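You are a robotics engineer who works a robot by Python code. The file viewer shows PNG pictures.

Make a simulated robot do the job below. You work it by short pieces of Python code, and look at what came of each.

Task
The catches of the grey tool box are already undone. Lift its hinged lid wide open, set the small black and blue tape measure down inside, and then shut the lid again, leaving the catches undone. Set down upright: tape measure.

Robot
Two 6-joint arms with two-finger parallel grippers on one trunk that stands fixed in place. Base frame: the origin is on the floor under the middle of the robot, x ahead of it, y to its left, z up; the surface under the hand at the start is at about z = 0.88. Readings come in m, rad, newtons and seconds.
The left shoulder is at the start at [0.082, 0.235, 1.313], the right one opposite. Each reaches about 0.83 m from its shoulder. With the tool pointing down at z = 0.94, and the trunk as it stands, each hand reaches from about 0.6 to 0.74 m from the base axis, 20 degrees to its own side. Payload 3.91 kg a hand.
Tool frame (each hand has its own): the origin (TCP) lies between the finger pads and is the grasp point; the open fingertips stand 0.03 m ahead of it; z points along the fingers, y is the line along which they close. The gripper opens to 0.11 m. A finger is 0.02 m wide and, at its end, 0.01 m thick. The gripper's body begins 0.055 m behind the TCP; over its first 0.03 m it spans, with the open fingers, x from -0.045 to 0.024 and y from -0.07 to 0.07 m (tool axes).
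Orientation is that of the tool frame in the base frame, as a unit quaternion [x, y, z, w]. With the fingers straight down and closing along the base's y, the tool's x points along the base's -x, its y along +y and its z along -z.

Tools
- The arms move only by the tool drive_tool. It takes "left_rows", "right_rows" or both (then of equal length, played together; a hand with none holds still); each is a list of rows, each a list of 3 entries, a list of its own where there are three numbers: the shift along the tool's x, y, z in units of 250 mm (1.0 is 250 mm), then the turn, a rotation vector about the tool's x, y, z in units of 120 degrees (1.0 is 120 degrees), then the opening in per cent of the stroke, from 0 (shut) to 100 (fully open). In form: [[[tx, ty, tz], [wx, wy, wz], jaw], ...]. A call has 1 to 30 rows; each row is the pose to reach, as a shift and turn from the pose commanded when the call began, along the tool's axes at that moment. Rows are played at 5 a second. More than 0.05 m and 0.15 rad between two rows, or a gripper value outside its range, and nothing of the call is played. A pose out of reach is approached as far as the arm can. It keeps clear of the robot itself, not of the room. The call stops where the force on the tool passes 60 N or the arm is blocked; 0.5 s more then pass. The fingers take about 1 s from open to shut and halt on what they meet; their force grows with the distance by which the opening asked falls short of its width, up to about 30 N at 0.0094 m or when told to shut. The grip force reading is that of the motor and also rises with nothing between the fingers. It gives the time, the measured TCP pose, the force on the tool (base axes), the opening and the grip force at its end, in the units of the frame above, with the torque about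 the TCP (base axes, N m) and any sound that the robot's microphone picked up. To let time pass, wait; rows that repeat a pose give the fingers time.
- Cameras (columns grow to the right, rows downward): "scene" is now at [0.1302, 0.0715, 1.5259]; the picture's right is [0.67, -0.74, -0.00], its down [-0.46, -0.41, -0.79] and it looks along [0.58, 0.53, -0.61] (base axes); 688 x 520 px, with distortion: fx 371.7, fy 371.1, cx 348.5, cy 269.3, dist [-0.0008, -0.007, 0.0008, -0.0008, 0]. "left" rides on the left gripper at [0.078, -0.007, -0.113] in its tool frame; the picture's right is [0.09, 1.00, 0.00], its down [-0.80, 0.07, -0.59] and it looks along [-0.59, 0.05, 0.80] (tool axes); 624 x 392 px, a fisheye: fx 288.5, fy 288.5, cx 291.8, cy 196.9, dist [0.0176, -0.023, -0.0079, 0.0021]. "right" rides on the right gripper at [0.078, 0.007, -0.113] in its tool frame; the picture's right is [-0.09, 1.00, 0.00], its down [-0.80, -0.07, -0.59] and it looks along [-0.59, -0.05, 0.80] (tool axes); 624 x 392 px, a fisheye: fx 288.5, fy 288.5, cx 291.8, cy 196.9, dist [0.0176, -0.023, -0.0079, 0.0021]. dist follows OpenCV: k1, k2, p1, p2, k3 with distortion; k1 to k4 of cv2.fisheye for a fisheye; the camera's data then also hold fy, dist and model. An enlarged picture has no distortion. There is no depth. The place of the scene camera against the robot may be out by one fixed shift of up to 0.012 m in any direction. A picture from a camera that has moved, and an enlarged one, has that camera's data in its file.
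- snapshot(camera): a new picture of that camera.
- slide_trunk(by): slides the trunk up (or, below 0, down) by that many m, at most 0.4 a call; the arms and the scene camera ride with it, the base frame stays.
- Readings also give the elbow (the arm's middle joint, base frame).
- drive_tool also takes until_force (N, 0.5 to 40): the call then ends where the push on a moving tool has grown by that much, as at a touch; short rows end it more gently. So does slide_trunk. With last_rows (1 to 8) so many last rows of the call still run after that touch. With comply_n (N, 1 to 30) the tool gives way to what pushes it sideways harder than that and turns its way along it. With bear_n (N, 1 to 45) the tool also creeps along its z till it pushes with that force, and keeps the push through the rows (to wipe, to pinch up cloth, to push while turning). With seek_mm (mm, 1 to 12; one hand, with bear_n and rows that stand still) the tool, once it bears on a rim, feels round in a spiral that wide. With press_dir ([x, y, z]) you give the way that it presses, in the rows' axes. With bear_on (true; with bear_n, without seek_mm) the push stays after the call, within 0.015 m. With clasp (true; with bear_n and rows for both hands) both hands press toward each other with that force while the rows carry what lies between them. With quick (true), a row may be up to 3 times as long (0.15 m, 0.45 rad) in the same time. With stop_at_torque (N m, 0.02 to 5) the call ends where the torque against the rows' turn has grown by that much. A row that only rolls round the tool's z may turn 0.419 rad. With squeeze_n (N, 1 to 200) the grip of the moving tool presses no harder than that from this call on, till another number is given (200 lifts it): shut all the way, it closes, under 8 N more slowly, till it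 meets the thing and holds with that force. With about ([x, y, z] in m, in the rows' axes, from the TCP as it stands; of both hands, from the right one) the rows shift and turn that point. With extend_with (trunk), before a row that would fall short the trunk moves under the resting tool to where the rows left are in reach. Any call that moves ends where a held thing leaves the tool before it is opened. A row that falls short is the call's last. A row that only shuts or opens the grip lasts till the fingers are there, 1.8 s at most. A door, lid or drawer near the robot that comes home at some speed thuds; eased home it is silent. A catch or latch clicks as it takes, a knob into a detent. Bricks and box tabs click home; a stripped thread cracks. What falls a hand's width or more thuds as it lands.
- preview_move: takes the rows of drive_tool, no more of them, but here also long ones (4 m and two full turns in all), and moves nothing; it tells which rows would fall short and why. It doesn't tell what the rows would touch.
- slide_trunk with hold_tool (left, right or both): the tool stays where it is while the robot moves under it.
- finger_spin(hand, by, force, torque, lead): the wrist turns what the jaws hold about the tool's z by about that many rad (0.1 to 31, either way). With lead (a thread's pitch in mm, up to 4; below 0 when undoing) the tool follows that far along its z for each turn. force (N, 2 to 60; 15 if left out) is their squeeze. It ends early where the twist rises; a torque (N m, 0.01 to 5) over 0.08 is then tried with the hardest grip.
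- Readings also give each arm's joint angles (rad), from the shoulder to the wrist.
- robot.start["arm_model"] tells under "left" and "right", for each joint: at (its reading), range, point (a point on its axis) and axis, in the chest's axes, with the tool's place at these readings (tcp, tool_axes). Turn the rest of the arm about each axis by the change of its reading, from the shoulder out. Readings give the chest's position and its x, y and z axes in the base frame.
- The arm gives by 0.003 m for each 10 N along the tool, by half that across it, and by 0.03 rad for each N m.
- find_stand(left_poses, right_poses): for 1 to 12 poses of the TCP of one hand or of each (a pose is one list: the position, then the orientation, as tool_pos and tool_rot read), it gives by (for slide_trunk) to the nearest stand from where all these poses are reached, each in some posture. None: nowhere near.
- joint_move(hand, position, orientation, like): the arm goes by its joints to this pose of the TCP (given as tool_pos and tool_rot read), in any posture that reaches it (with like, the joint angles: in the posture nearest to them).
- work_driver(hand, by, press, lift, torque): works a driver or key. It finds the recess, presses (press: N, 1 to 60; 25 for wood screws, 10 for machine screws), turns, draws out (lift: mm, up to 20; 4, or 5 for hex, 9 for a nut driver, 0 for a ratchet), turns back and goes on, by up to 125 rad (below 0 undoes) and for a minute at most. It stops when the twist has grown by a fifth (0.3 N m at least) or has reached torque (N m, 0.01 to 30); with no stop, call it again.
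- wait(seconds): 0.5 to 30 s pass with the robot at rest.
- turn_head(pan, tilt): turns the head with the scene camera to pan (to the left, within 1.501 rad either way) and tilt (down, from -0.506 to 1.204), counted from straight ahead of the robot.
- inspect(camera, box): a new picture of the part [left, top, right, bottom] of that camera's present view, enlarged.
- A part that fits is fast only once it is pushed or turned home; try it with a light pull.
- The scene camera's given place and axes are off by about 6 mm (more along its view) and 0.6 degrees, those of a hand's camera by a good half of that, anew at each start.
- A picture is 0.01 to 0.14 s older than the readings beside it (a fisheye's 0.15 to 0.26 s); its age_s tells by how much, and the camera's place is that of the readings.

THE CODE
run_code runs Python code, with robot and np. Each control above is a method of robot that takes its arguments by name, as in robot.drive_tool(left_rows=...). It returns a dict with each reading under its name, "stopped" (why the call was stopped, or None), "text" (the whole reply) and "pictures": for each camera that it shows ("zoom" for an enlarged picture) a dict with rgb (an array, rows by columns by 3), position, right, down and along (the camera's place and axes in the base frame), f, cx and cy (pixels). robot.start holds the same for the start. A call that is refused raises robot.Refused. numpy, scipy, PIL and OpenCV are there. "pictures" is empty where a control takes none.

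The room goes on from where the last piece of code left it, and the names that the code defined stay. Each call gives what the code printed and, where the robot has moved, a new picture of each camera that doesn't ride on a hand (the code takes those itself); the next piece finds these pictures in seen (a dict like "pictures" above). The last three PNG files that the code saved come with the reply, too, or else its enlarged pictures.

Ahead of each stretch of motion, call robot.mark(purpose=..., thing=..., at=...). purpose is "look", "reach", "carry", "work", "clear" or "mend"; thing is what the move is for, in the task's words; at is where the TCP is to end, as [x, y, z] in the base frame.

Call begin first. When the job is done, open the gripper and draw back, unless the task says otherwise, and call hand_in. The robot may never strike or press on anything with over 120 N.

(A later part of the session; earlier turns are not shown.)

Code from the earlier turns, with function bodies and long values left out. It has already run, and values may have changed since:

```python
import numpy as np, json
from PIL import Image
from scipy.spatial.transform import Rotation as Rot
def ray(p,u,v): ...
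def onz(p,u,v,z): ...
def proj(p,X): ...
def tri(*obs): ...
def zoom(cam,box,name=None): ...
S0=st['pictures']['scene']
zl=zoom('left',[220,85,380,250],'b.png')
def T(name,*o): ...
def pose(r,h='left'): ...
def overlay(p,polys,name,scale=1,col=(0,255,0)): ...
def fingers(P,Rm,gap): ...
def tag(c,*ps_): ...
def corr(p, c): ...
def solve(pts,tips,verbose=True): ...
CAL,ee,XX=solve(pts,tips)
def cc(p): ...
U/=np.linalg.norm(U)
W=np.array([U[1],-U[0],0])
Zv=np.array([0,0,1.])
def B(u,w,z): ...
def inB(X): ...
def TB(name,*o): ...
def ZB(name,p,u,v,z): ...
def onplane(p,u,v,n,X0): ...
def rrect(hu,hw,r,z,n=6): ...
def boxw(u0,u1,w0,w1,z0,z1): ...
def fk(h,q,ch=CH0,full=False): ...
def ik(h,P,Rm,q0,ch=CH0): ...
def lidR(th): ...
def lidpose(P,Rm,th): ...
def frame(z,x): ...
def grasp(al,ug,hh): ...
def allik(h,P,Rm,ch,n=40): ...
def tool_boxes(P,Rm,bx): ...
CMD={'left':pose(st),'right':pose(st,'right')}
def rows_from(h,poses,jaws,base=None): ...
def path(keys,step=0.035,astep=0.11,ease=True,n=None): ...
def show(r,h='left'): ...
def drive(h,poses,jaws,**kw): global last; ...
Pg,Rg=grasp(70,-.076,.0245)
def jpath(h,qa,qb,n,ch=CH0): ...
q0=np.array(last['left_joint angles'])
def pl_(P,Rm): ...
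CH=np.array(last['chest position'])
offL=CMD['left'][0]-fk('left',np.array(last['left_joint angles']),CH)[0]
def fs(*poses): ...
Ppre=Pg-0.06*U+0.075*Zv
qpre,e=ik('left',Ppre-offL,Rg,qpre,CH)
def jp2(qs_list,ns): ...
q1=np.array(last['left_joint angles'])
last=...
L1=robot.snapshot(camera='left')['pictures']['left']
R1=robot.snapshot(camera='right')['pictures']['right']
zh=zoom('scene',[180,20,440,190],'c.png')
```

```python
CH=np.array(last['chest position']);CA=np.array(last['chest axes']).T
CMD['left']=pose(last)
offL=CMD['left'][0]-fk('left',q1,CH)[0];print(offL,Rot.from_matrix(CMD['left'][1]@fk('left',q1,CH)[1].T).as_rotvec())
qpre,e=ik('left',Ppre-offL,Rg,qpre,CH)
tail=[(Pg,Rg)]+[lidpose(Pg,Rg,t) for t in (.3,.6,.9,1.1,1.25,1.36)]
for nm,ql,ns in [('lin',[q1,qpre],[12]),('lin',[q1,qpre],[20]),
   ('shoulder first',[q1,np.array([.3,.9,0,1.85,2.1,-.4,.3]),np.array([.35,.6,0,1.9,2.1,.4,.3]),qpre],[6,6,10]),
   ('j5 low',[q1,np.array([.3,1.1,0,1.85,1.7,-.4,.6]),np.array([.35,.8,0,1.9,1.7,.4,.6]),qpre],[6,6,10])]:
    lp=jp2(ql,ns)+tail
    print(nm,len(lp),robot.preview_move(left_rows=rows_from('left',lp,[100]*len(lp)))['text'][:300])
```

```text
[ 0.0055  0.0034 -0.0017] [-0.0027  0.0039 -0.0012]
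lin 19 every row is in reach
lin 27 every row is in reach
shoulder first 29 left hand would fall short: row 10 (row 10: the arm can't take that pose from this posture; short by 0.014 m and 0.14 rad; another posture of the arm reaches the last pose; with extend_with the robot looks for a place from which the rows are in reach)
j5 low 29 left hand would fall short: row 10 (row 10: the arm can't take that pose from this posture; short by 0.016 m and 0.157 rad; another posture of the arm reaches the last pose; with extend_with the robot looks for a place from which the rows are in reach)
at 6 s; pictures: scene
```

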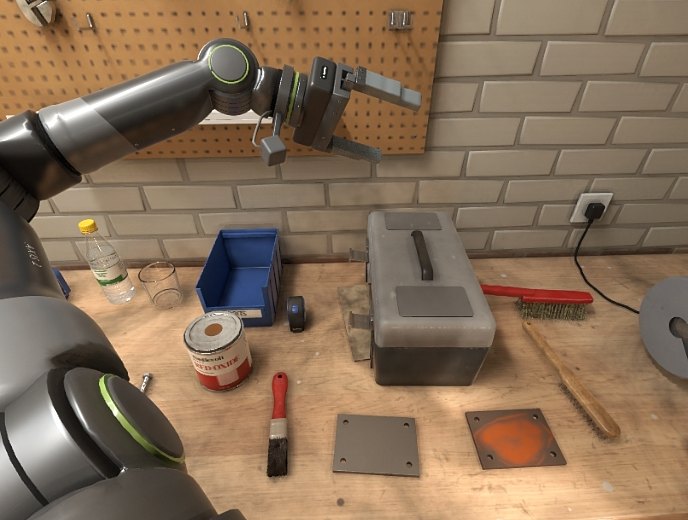

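```python
Ppre=Pg-0.04*U+0.075*Zv
qpre,e=ik('left',Ppre-offL,Rg,qpre,CH)
n=20;s=np.arange(1,n+1)/n;s=0.75*s+0.25*(3*s**2-2*s**3)
lp=[]
for x in s:
    p_,R_=fk('left',q1+(qpre-q1)*x,CH);lp.append((p_+offL,R_))
print(max(Rot.from_matrix(lp[i+1][1]@lp[i][1].T).magnitude() for i in range(n-1)))
pv=robot.preview_move(left_rows=rows_from('left',lp+tail,[100]*(n+len(tail))))['text'];print(pv)
assert 'every row' in pv
robot.mark(purpose='reach',thing='lid of the grey tool box',at=Pg.tolist())
r=drive('left',lp,np.linspace(100,45,n))
L2=robot.snapshot(camera='left')['pictures']['left'];tag('L',L2)
overlay(cc(L2),[rrect(.2,.1035,.018,1.005),rrect(.2,.1035,.018,1.045)]+boxw(-.066,.066,-.011,.011,1.070,1.0775),'a.png',2)
```

```text
0.1710267244099007
every row is in reach
Traceback (most recent call last):
  File "code34", line 11, in <module>
    r=drive('left',lp,np.linspace(100,45,n))
  File "code17", line 27, in drive
    r=robot.drive_tool(**{h+'_rows':rows_from(h,poses,jaws)},**kw)
Refused: row 5 steps farther than a row can; nothing moved
at 6 s; pictures: scene
```

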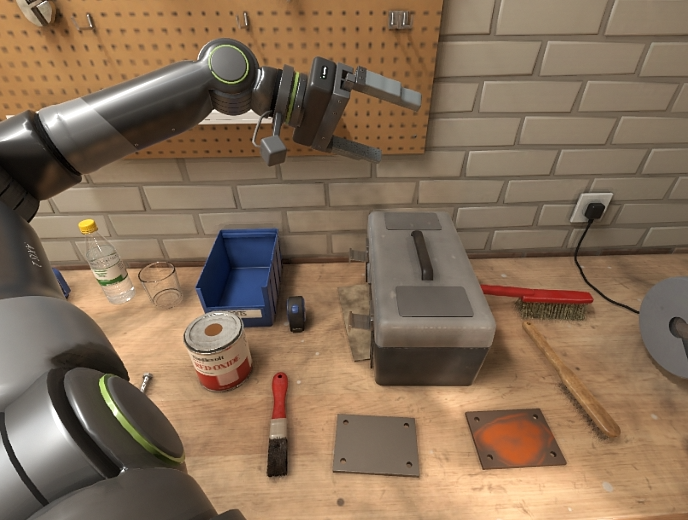

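```python
n=24;s=np.arange(1,n+1)/n;s=0.85*s+0.15*(3*s**2-2*s**3)
lp=[]
for x in s:
    p_,R_=fk('left',q1+(qpre-q1)*x,CH);lp.append((p_+offL,R_))
print(max(Rot.from_matrix(lp[i+1][1]@lp[i][1].T).magnitude() for i in range(n-1)))
tl=tail[:1]+tail[2:]
pv=robot.preview_move(left_rows=rows_from('left',lp+tl,[100]*(n+len(tl))))['text'];print(pv)
assert 'every row' in pv
robot.mark(purpose='reach',thing='lid of the grey tool box',at=Pg.tolist())
r=drive('left',lp,np.linspace(100,45,n))
L2=robot.snapshot(camera='left')['pictures']['left'];tag('L',L2)
overlay(cc(L2),[rrect(.2,.1035,.018,1.005),rrect(.2,.1035,.018,1.045)]+boxw(-.066,.066,-.011,.011,1.070,1.0775),'a.png',2)
```

```text
0.13624222514109818
every row is in reach
t 12.3 stopped None | box [-0.1179 -0.0028  1.158 ] gap 0.0494 grip 0.0
 F(u,w,z) [0.9 0.8 0.3] T [ 0.01  0.01 -0.04] q [0.511, 0.009, 0.0, 1.946, 2.36, 1.452, 0.536] elbow [-0.4318 -0.1662  1.0144] chest [0.0052, -0.0007, 1.3129]
 err vs cmd [-0.0019 -0.0028  0.0005] [0.002 0.002 0.002]
at 12 s; pictures: scene, a.png
```

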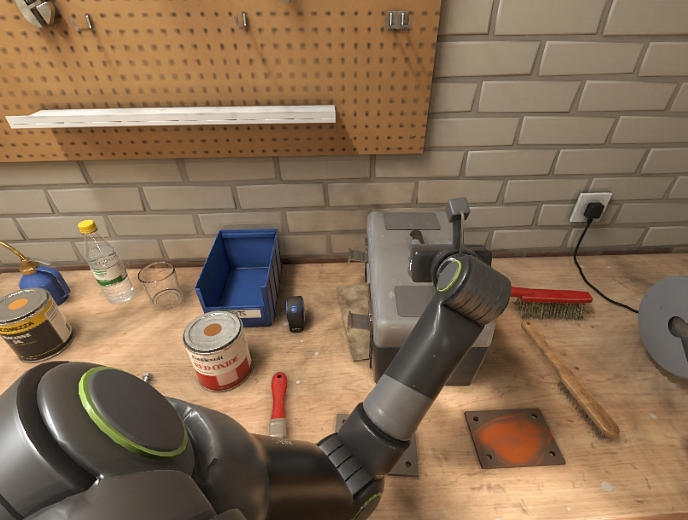

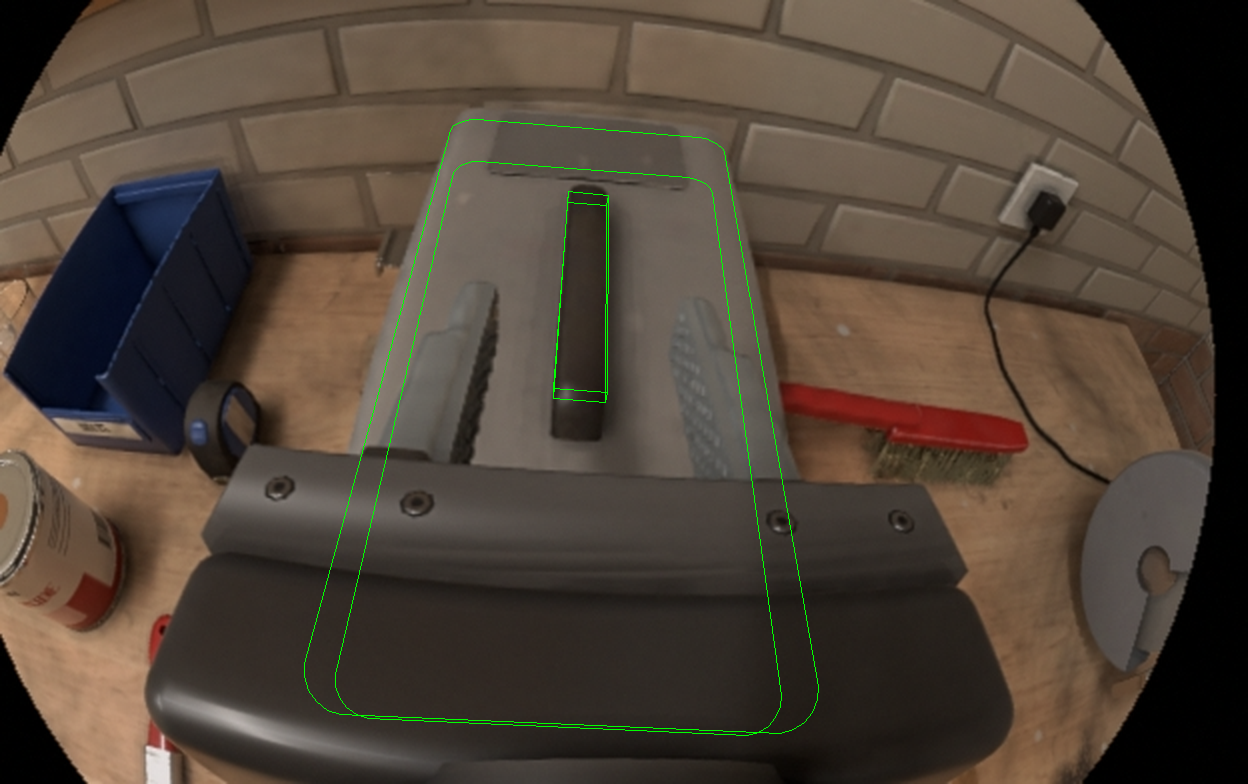

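```python
CMD['left']=pose(last)
m1=zoom('left',[225,70,365,235]);tag('L',m1)
pl_pts=[[XX[n]] for n in XX if n[:2] in('l_','hL','hR')]
overlay(cc(m1),boxw(-.066,.066,-.011,.011,1.070,1.0775)+pl_pts+fingers(*pose(last),.0494),'a.png',1.8)
m2=zoom('left',[70,175,150,255]);tag('L',m2)
overlay(cc(m2),[[XX['btn']]],'b.png',1.3)
m3=zoom('scene',[275,285,320,340]);tag('S',m3)
overlay(cc(m3),[[XX['btn']]],'c.png',1.3)
```

```text
at 12 s; pictures: a.png, b.png, c.png
```

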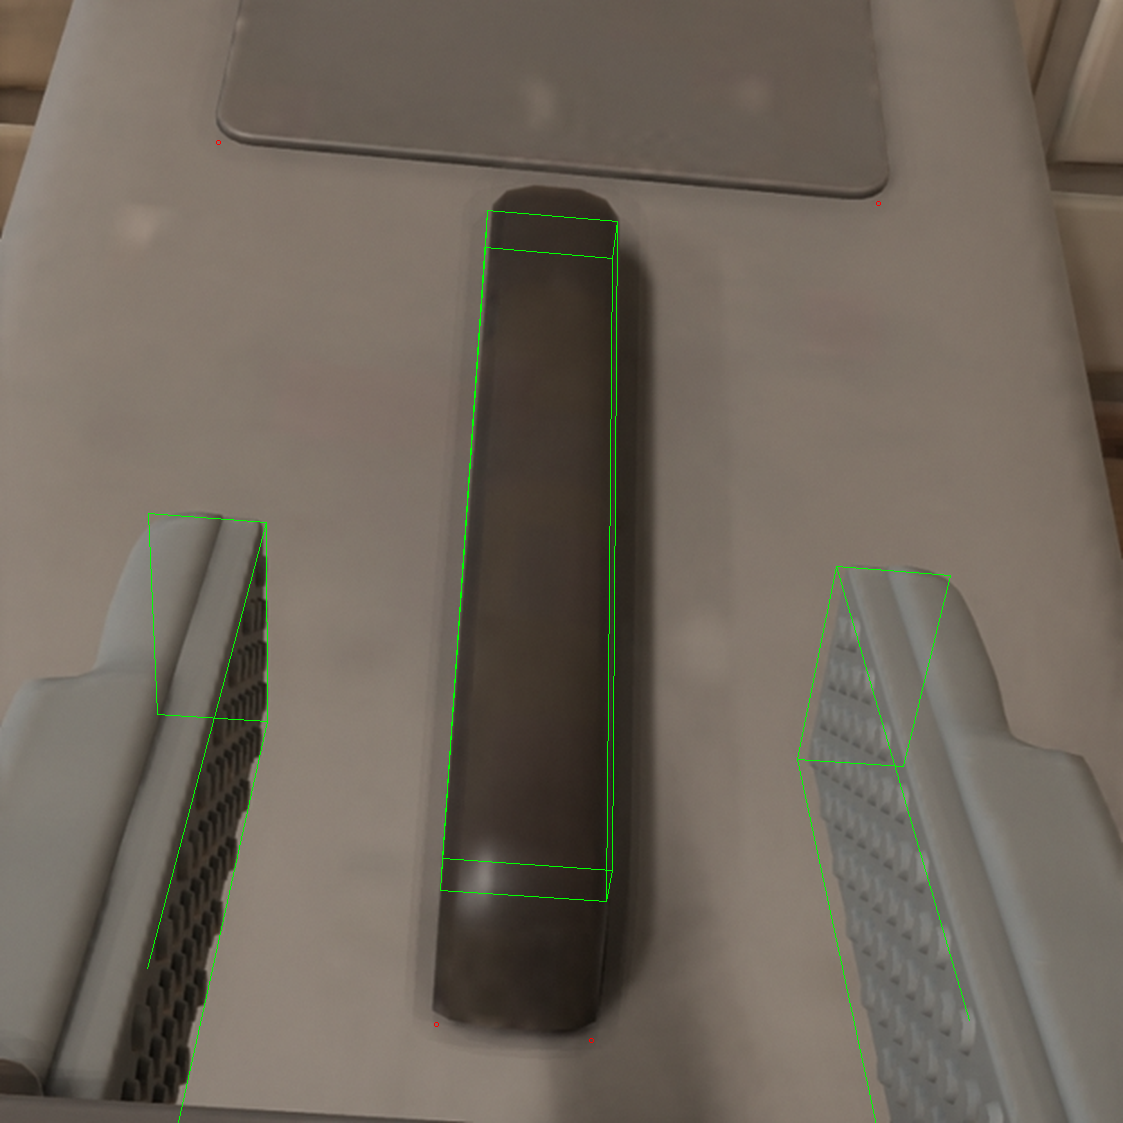

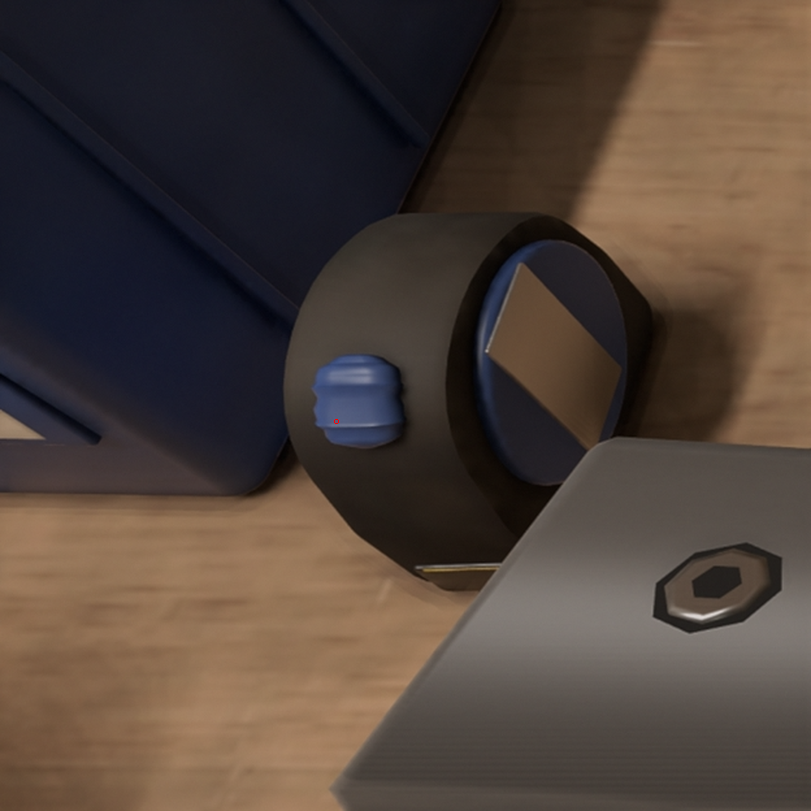

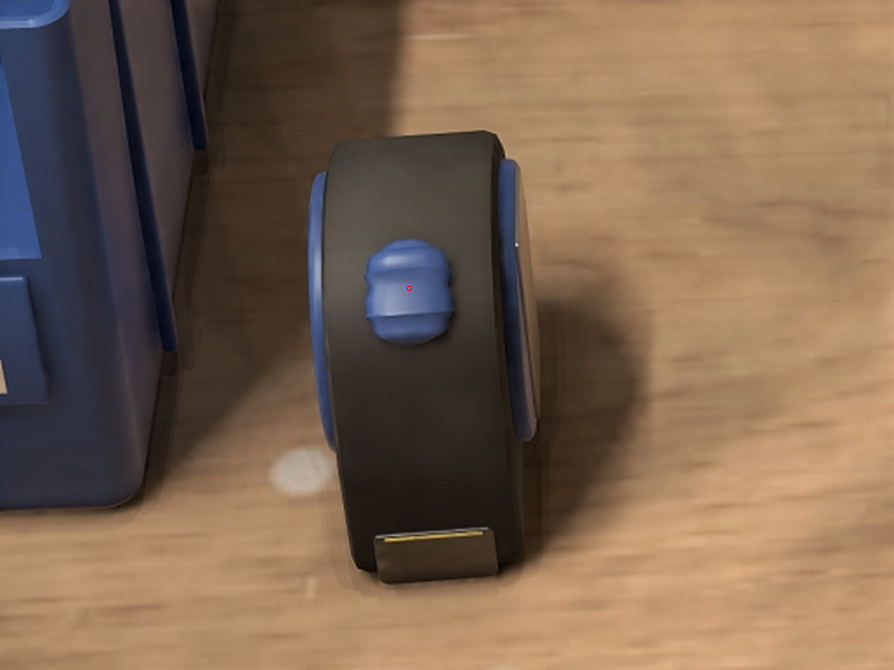

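```python
Pg,Rg=grasp(70,-.074,.0243)
robot.mark(purpose='reach',thing='handle on the lid of the grey tool box',at=Pg.tolist())
lp=path([CMD['left'],(Pg+0.02*Zv-0.004*U,Rg),(Pg,Rg)],step=.016)
r=drive('left',lp,np.linspace(45,38,len(lp)))
assert not r['stopped'] and np.linalg.norm(r['left_ft_force'])<4
r=drive('left',[(Pg,Rg)]*2,0)
g1=zoom('left',[225,90,365,240]);tag('L',g1)
overlay(cc(g1),boxw(-.066,.066,-.011,.011,1.070,1.0775),'a.png',1.5)
```

```text
t 14.4 stopped None | box [-0.0737  0.0023  1.0818] gap 0.0416 grip 0.1
 F(u,w,z) [-0.1  0.1 -0.9] T [0.   0.   0.02] q [0.447, 0.082, 0.0, 1.719, 2.388, 1.243, 0.75] elbow [-0.4216 -0.1947  1.006 ] chest [0.0052, -0.0005, 1.3129]
 err vs cmd [ 0.0003  0.0023 -0.0005] [ 0.005 -0.006 -0.001]
t 15.4 stopped None | box [-0.0739  0.0027  1.0818] gap 0.0219 grip 29.5
 F(u,w,z) [0.6 1.3 0. ] T [-0.01 -0.01  0.01] q [0.447, 0.082, 0.0, 1.721, 2.389, 1.244, 0.747] elbow [-0.4216 -0.1947  1.006 ] chest [0.0055, -0.0006, 1.3128]
 err vs cmd [ 0.0001  0.0027 -0.0005] [ 0.002 -0.004 -0.003]
at 15 s; pictures: scene, a.png
```

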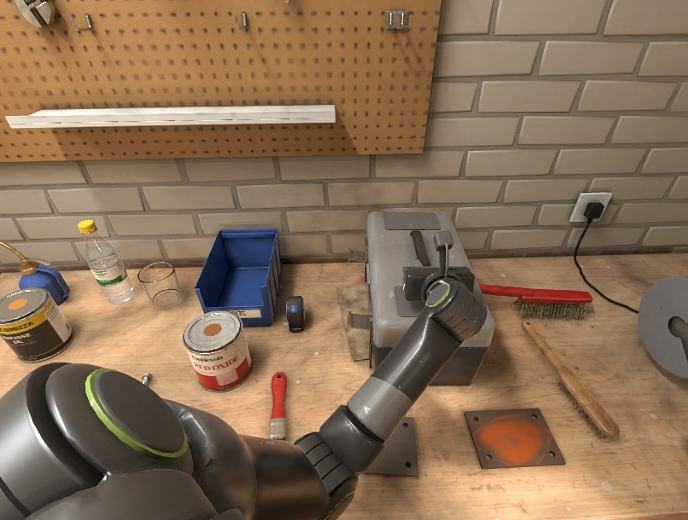

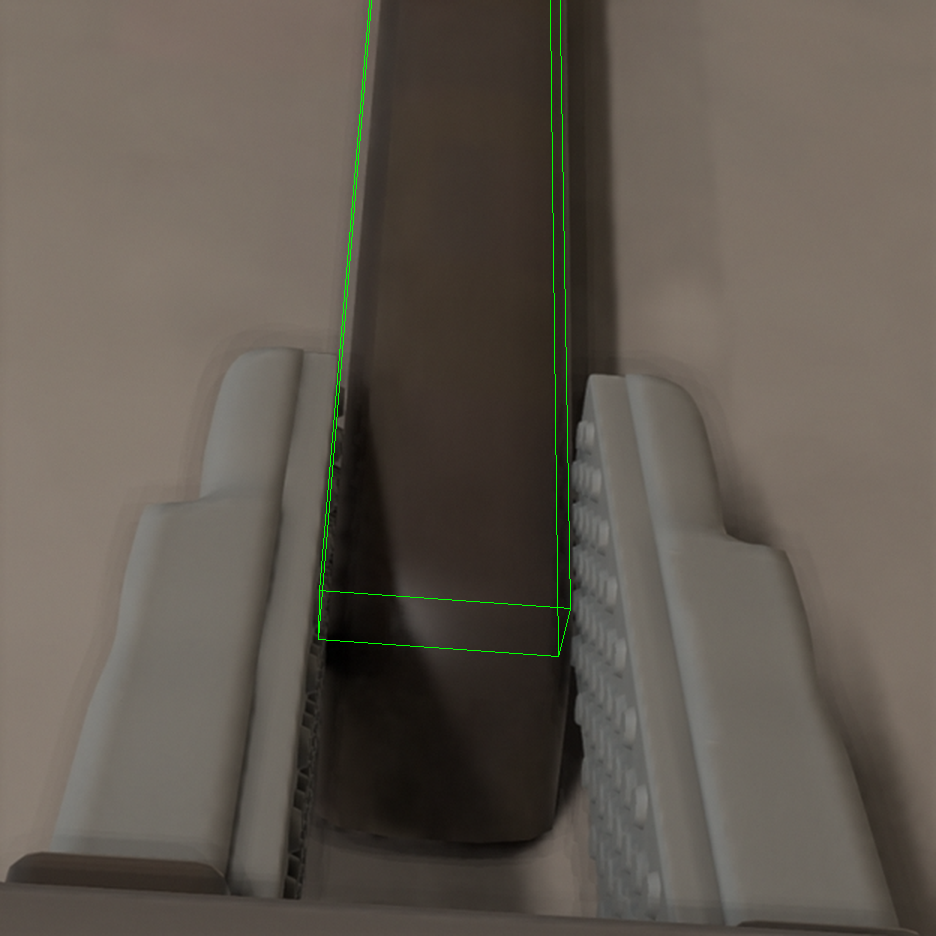

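```python
CMD['left']=pose(last)
G0=CMD['left'];HW,HZ=0.105,1.005
def arc(t0,t1,dt=3.5,G=None):
    G=G or G0
    n=int(np.ceil(abs(t1-t0)/dt*1.15))+1;s=np.arange(1,n+1)/n;s=0.6*s+0.4*(3*s**2-2*s**3)
    return [lidpose(*G,np.radians(t0+(t1-t0)*x)) for x in s]
def lidforce(r,th):
    F=np.array(r['left_ft_force']);Tq=np.array(r['left_wrist_torque']);P_=pose(r)[0];d=P_-B(inB(P_)[0],HW,HZ)
    rad=d/np.linalg.norm(d);tan=np.cross(U,rad)
    print(' radial',round(F@rad,1),'tangent',round(F@tan,1),'hinge torque',round((np.cross(d,F)+Tq)@U,3))
robot.mark(purpose='work',thing='lift the lid of the grey tool box',at=lidpose(*G0,np.radians(105))[0].tolist())
r=drive('left',arc(0,30),0);lidforce(r,30)
g2=zoom('left',[225,90,365,240]);tag('L',g2);Image.fromarray(g2['rgb']).save('a.png')
s2=zoom('scene',[320,170,540,400]);tag('S',s2)
def lidmodel(th):
    H=B(0,HW,HZ);M=lidR(np.radians(th));dw=W*(HW-.1035)
    return [[H+M@(p+dw-H) for p in poly] for poly in [rrect(.2,.1035,.018,1.005),rrect(.2,.1035,.018,1.045)]]+[[p+dw for p in poly] for poly in [rrect(.2,.1035,.018,1.005),rrect(.192,.098,.018,.8795)]]
overlay(cc(s2),lidmodel(30),'b.png',1.6)
```

```text
t 17.9 stopped None | box [-0.0748  0.0507  1.1246] gap 0.0219 grip 30.5
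 F(u,w,z) [-1.4 -1.7 -2.8] T [-0.18  0.34 -0.01] q [0.651, -0.026, 0.0, 1.51, 2.121, 1.361, 0.337] elbow [-0.414  -0.1244  1.0479] chest [0.0057, -0.0008, 1.3128]
 err vs cmd [-0.0009 -0.0041  0.0019] [-0.007 -0.002  0.002]
 radial -1.8 tangent -2.7 hinge torque -0.532
at 18 s; pictures: scene, a.png, b.png
```

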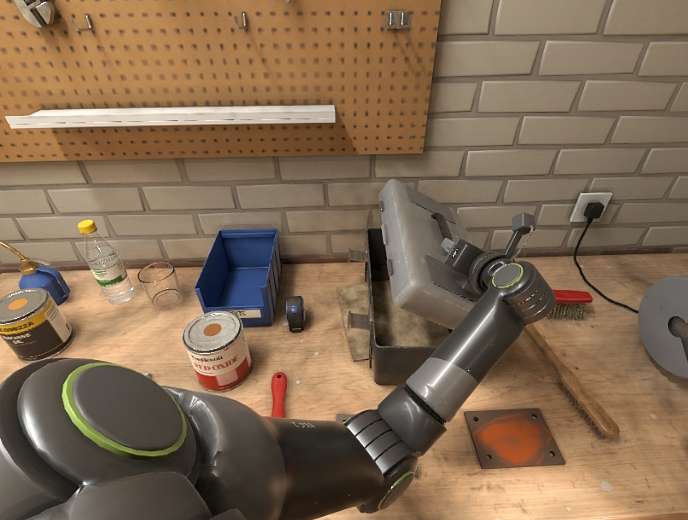

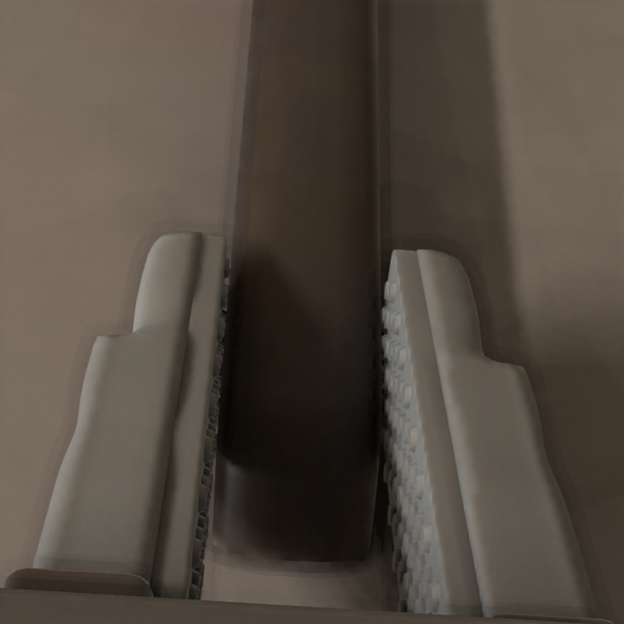

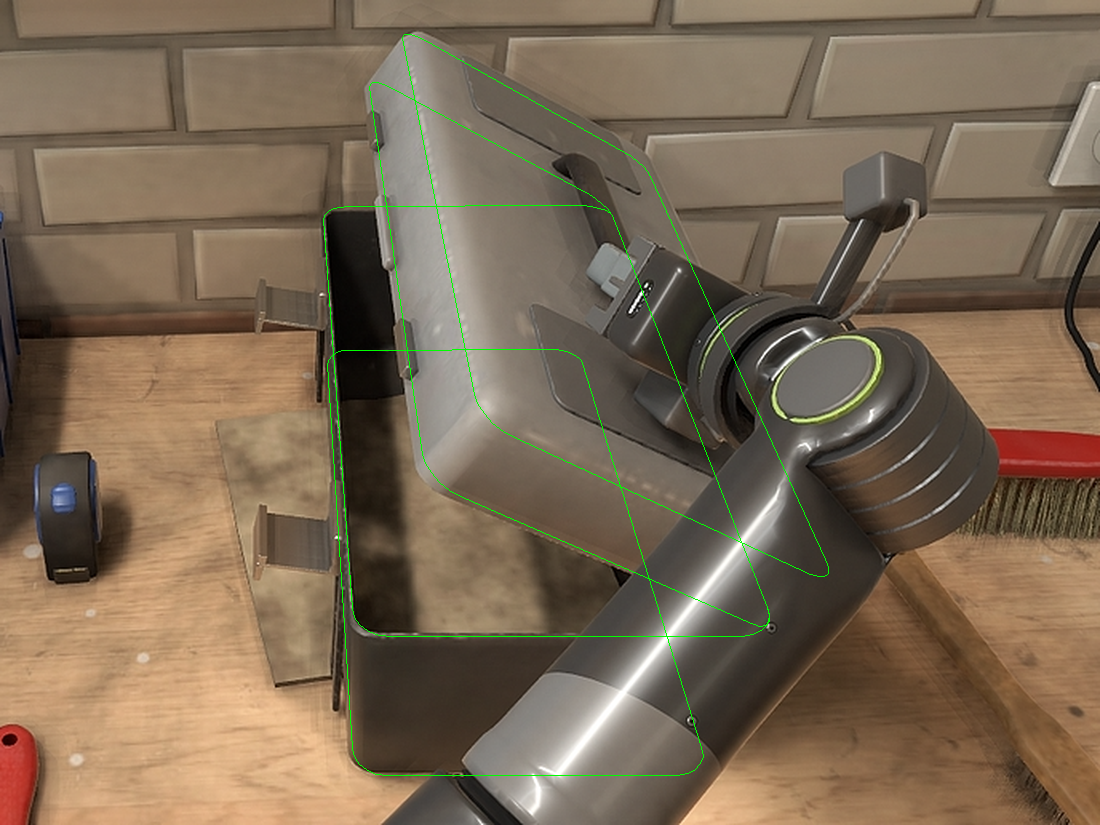

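```python
lp=arc(30,78)
pv=robot.preview_move(left_rows=rows_from('left',lp,[0]*len(lp)))['text'];print(pv);assert 'every row' in pv
r=drive('left',lp,0);lidforce(r,78)
g2=zoom('left',[225,90,365,240]);tag('L',g2);Image.fromarray(g2['rgb']).save('a.png')
s2=zoom('scene',[320,140,580,400]);tag('S',s2)
overlay(cc(s2),lidmodel(78),'b.png',1.6)
```

```text
every row is in reach
t 21.6 stopped None | box [-0.0755  0.1608  1.1251] gap 0.0219 grip 29.7
 F(u,w,z) [-0.   2.5  6. ] T [ 0.05  0.22 -0.03] q [1.002, -0.126, 0.0, 0.707, 1.693, 1.407, 0.096] elbow [-0.3982 -0.0322  1.1328] chest [0.0062, -0.0029, 1.3114]
 err vs cmd [-0.0016  0.0019  0.004 ] [ 0.006 -0.     0.008]
 radial 6.5 tangent -0.2 hinge torque 0.017
at 22 s; pictures: scene, a.png, b.png
```

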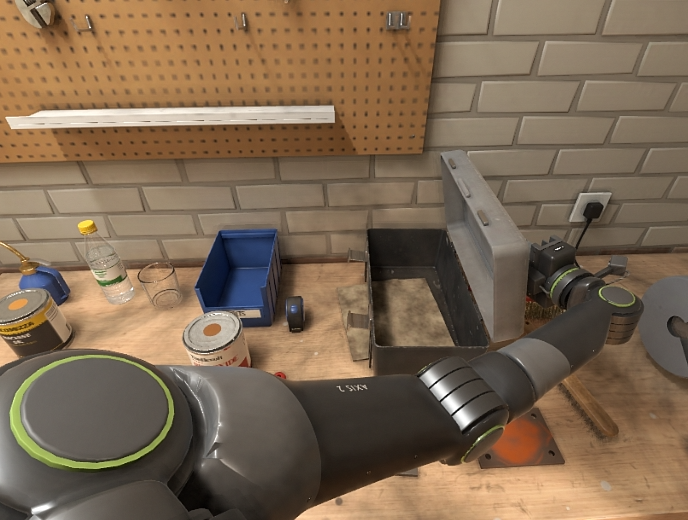

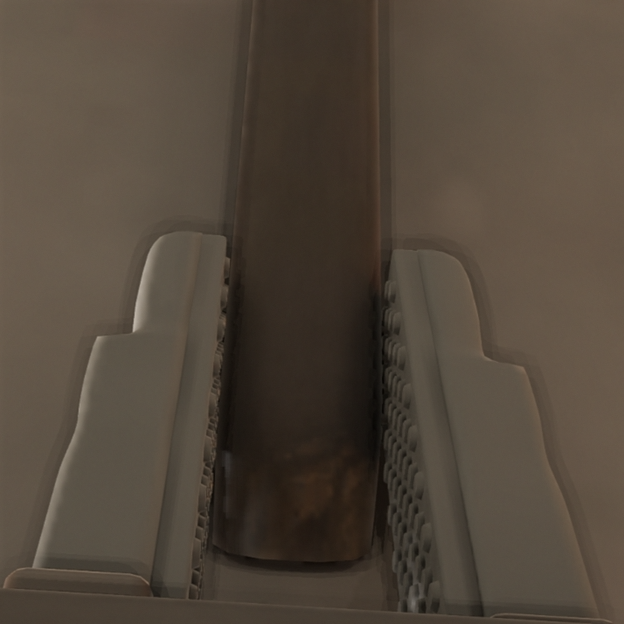

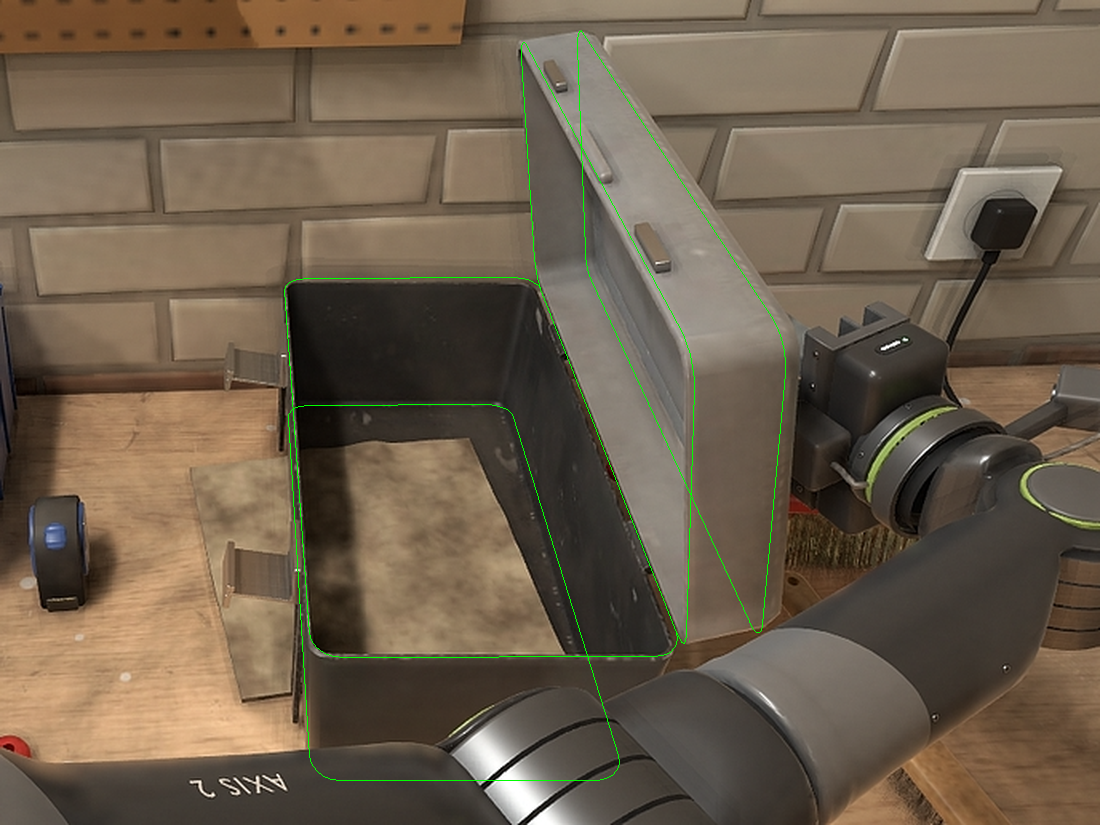

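```python
CH=np.array(last['chest position']);CA=np.array(last['chest axes']).T
qn=np.array(last['left_joint angles']);Pm,Rm_=pose(last)
offL=Pm-fk('left',qn,CH)[0];print(offL)
HW,HZ=0.108,1.006
G0=lidpose(Pm,Rm_,-np.radians(78));print(inB(G0[0]))
for dz in(-.15,-.18,-.2,-.22,-.25):
    ch=CH+[0,0,dz];q,e=ik('left',Pm-offL,Rm_,qn,ch);el=inB(fk('left',q,ch,True)[2][3]);q00=q.copy();o=[]
    for th in range(80,126,2):
        P_,R_=lidpose(*G0,np.radians(th))
        q2,e=ik('left',P_-offL,R_,q,ch)
        if e>1e-3:break
        q=q2
    print(dz,'elbow',el,q00.round(2),'max',th-2,q.round(2))
```

```text
[ 0.0045  0.0027 -0.0031]
[-0.0755  0.0025  1.0824]
-0.15 elbow [-0.3826 -0.0139  1.0284] [ 1.14 -0.09  0.    0.95  1.81  1.49 -0.28] max 110 [ 1.41 -0.12  0.    0.12  1.61  1.44 -0.2 ]
-0.18 elbow [-0.377  -0.0095  1.0142] [ 1.19 -0.07  0.    0.96  1.83  1.51 -0.33] max 114 [ 1.44 -0.12  0.    0.12  1.6   1.43 -0.29]
-0.2 elbow [-0.3733 -0.0067  1.0058] [ 1.23 -0.06  0.    0.96  1.85  1.52 -0.36] max 118 [ 1.45 -0.12  0.    0.12  1.59  1.42 -0.36]
-0.22 elbow [-0.3697 -0.0039  0.9984] [ 1.26 -0.05  0.    0.96  1.86  1.53 -0.39] max 122 [ 1.47 -0.12  0.    0.12  1.57  1.41 -0.44]
-0.25 elbow [-0.3647 -0.0001  0.989 ] [ 1.32 -0.04  0.    0.94  1.89  1.55 -0.43] max 122 [ 1.44 -0.11  0.    0.25  1.57  1.4  -0.58]
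at 22 s; pictures: none, as the robot has not moved
```

```python
robot.mark(purpose='work',thing='lift the lid of the grey tool box',at=lidpose(*G0,np.radians(105))[0].tolist())
r=robot.slide_trunk(by=-0.22,hold_tool='left');last=r;CMD['left']=(Pm,Rm_);show(r);lidforce(r,78)
print(r['right_tool_pos'])
```

```text
t 25.4 stopped None | box [-0.0756  0.1605  1.1252] gap 0.0222 grip 29.8
 F(u,w,z) [0.6 3.3 4.7] T [-0.05  0.06 -0.06] q [1.258, -0.056, 0.0, 0.965, 1.861, 1.529, -0.393] elbow [-0.3662 -0.0086  0.9993] chest [0.0058, -0.0024, 1.0945]
 err vs cmd [-0.0002 -0.0003  0.0001] [-0.005  0.007 -0.004]
 radial 5.6 tangent 1.1 hinge torque 0.092
[0.655, -0.2441, 1.1138]
at 25 s; pictures: scene
```

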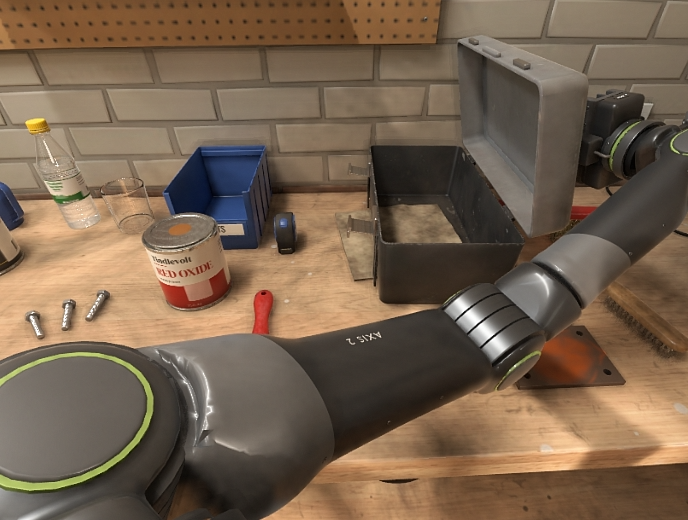

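```python
CMD['left']=(Pm-0.75*(-0.0016*U+0.0019*W+0.004*Zv),Rm_)
ths=np.linspace(78,118,29)[1:]
lp=[lidpose(*G0,np.radians(t)) for t in ths]
print(robot.preview_move(left_rows=rows_from('left',lp,[0]*len(lp)))['text'])
r=drive('left',lp,0,until_force=3.5);lidforce(r,0)
def angle(r):
    d=inB(pose(r)[0]);g=inB(G0[0])
    return np.degrees(np.arctan2(d[2]-HZ,-(d[1]-HW))-np.arctan2(g[2]-HZ,-(g[1]-HW))),np.degrees(Rot.from_matrix(pose(r)[1]@G0[1].T).as_rotvec()@U)
print(angle(r));print(r['text'][:200])
s2=zoom('scene',[330,20,688,320]);tag('S',s2)
def lidmodel(th):
    H=B(0,HW,HZ);M=lidR(np.radians(th));dw=W*.0015
    return [[H+M@(p+dw-H) for p in poly] for poly in [rrect(.2,.1035,.018,1.005),rrect(.2,.1035,.018,1.045)]]+[[p+dw for p in poly] for poly in [rrect(.2,.1035,.018,1.005),rrect(.192,.098,.018,.8795)]]
overlay(cc(s2),lidmodel(angle(r)[0]),'b.png',1.6)
```

```text
every row is in reach
t 30.4 stopped stopped in row 23 (left hand): the force on the tool changed by as much as was asked; the commanded pose now lies on the row's line, as far along as the tool got | box [-0.0748  0.2145  1.0858] gap 0.0222 grip 30.0
 F(u,w,z) [ 0.  -2.3 -2. ] T [ 0.03  0.26 -0.05] q [1.37, -0.108, 0.0, 0.471, 1.66, 1.443, -0.464] elbow [-0.3835  0.011   1.0347] chest [0.0058, -0.0003, 1.0949]
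 err vs cmd [0. 0. 0.] [0. 0. 0.]
 radial -3.0 tangent 0.2 hinge torque 0.065
(np.float64(107.24751316898883), np.float64(107.18769751786475))
time_s: 30.4
left_tool_pos: [0.7874, 0.1828, 1.0858]
left_tool_rot: [-0.62, 0.257, -0.078, 0.737]
left_ft_force: [-1.5, 1.7, -2.0]
left_wrist_torque: [0.2, -0.17, -0.05]
left_finger_gap: 0.0222
left_g
at 30 s; pictures: scene, b.png
```

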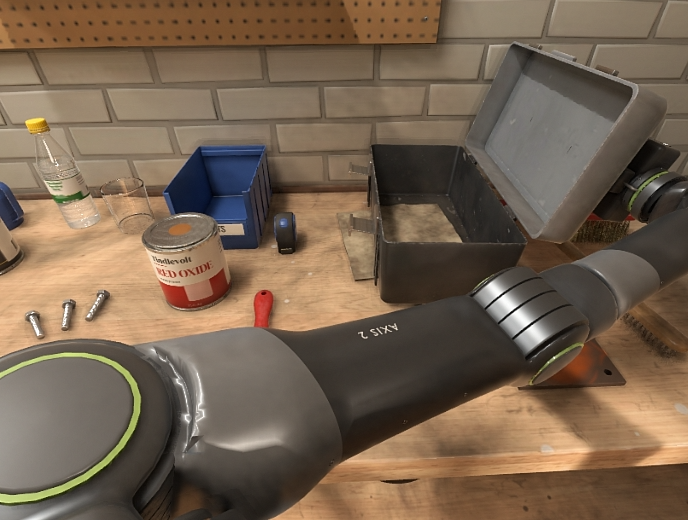

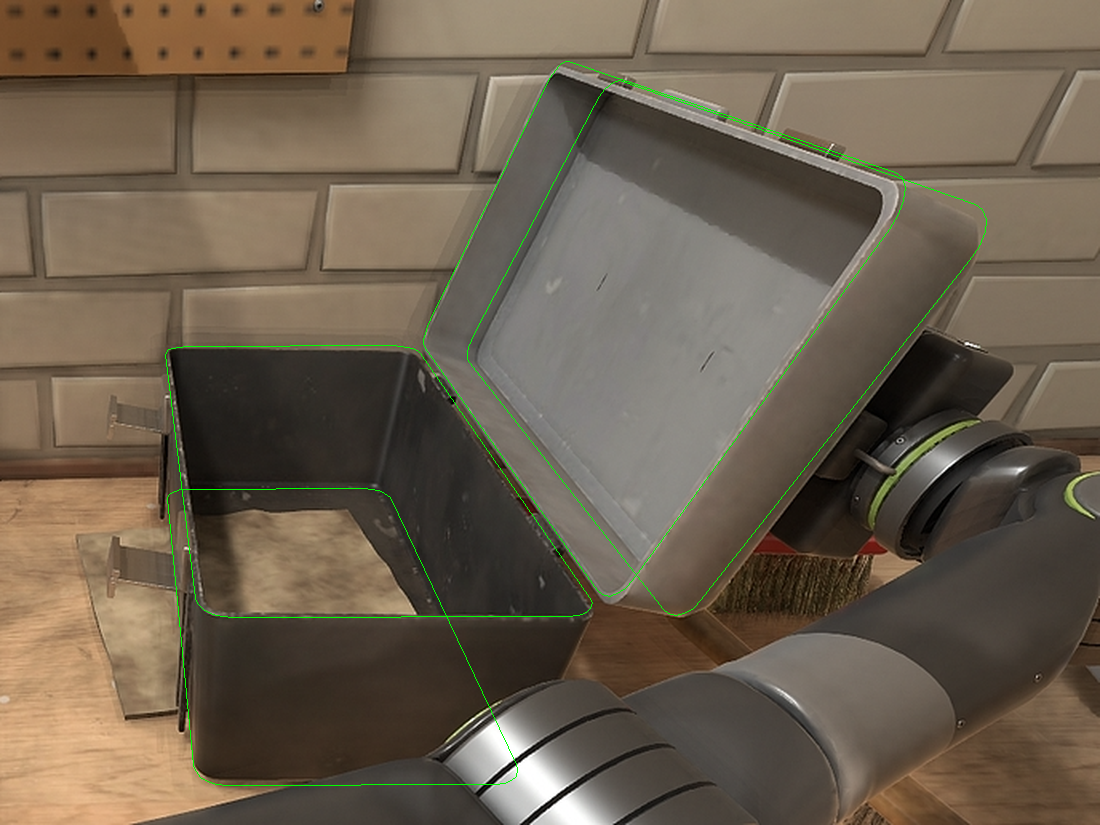

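```python
GOPEN=pose(last);THO=angle(last)[0];qopen=np.array(last['left_joint angles']);CHlow=np.array(last['chest position'])
m4=zoom('scene',[255,200,315,262]);tag('S',m4)
def tapemodel(uc,wc,yaw,hl=.031,ht=.0145,H=.062,z0=.8795):
    a=U*np.cos(yaw)+W*np.sin(yaw);b=W*np.cos(yaw)-U*np.sin(yaw);c=B(uc,wc,z0)
    prof=[(-hl,0),(hl,0)]+[(hl*np.cos(t),H-hl+hl*np.sin(t)) for t in np.linspace(0,np.pi,13)]+[(-hl,0)]
    return [[c+a*x+b*s*ht+Zv*z for x,z in prof] for s in(-1,1)]
tm=tapemodel(-.019,-.2675,0.0)
overlay(cc(m4),tm,'a.png',1.3);overlay(cc(m2),tm,'b.png',1.3);overlay(cc(zl),tm,'c.png',1.8)
```

```text
at 30 s; pictures: a.png, b.png, c.png
```

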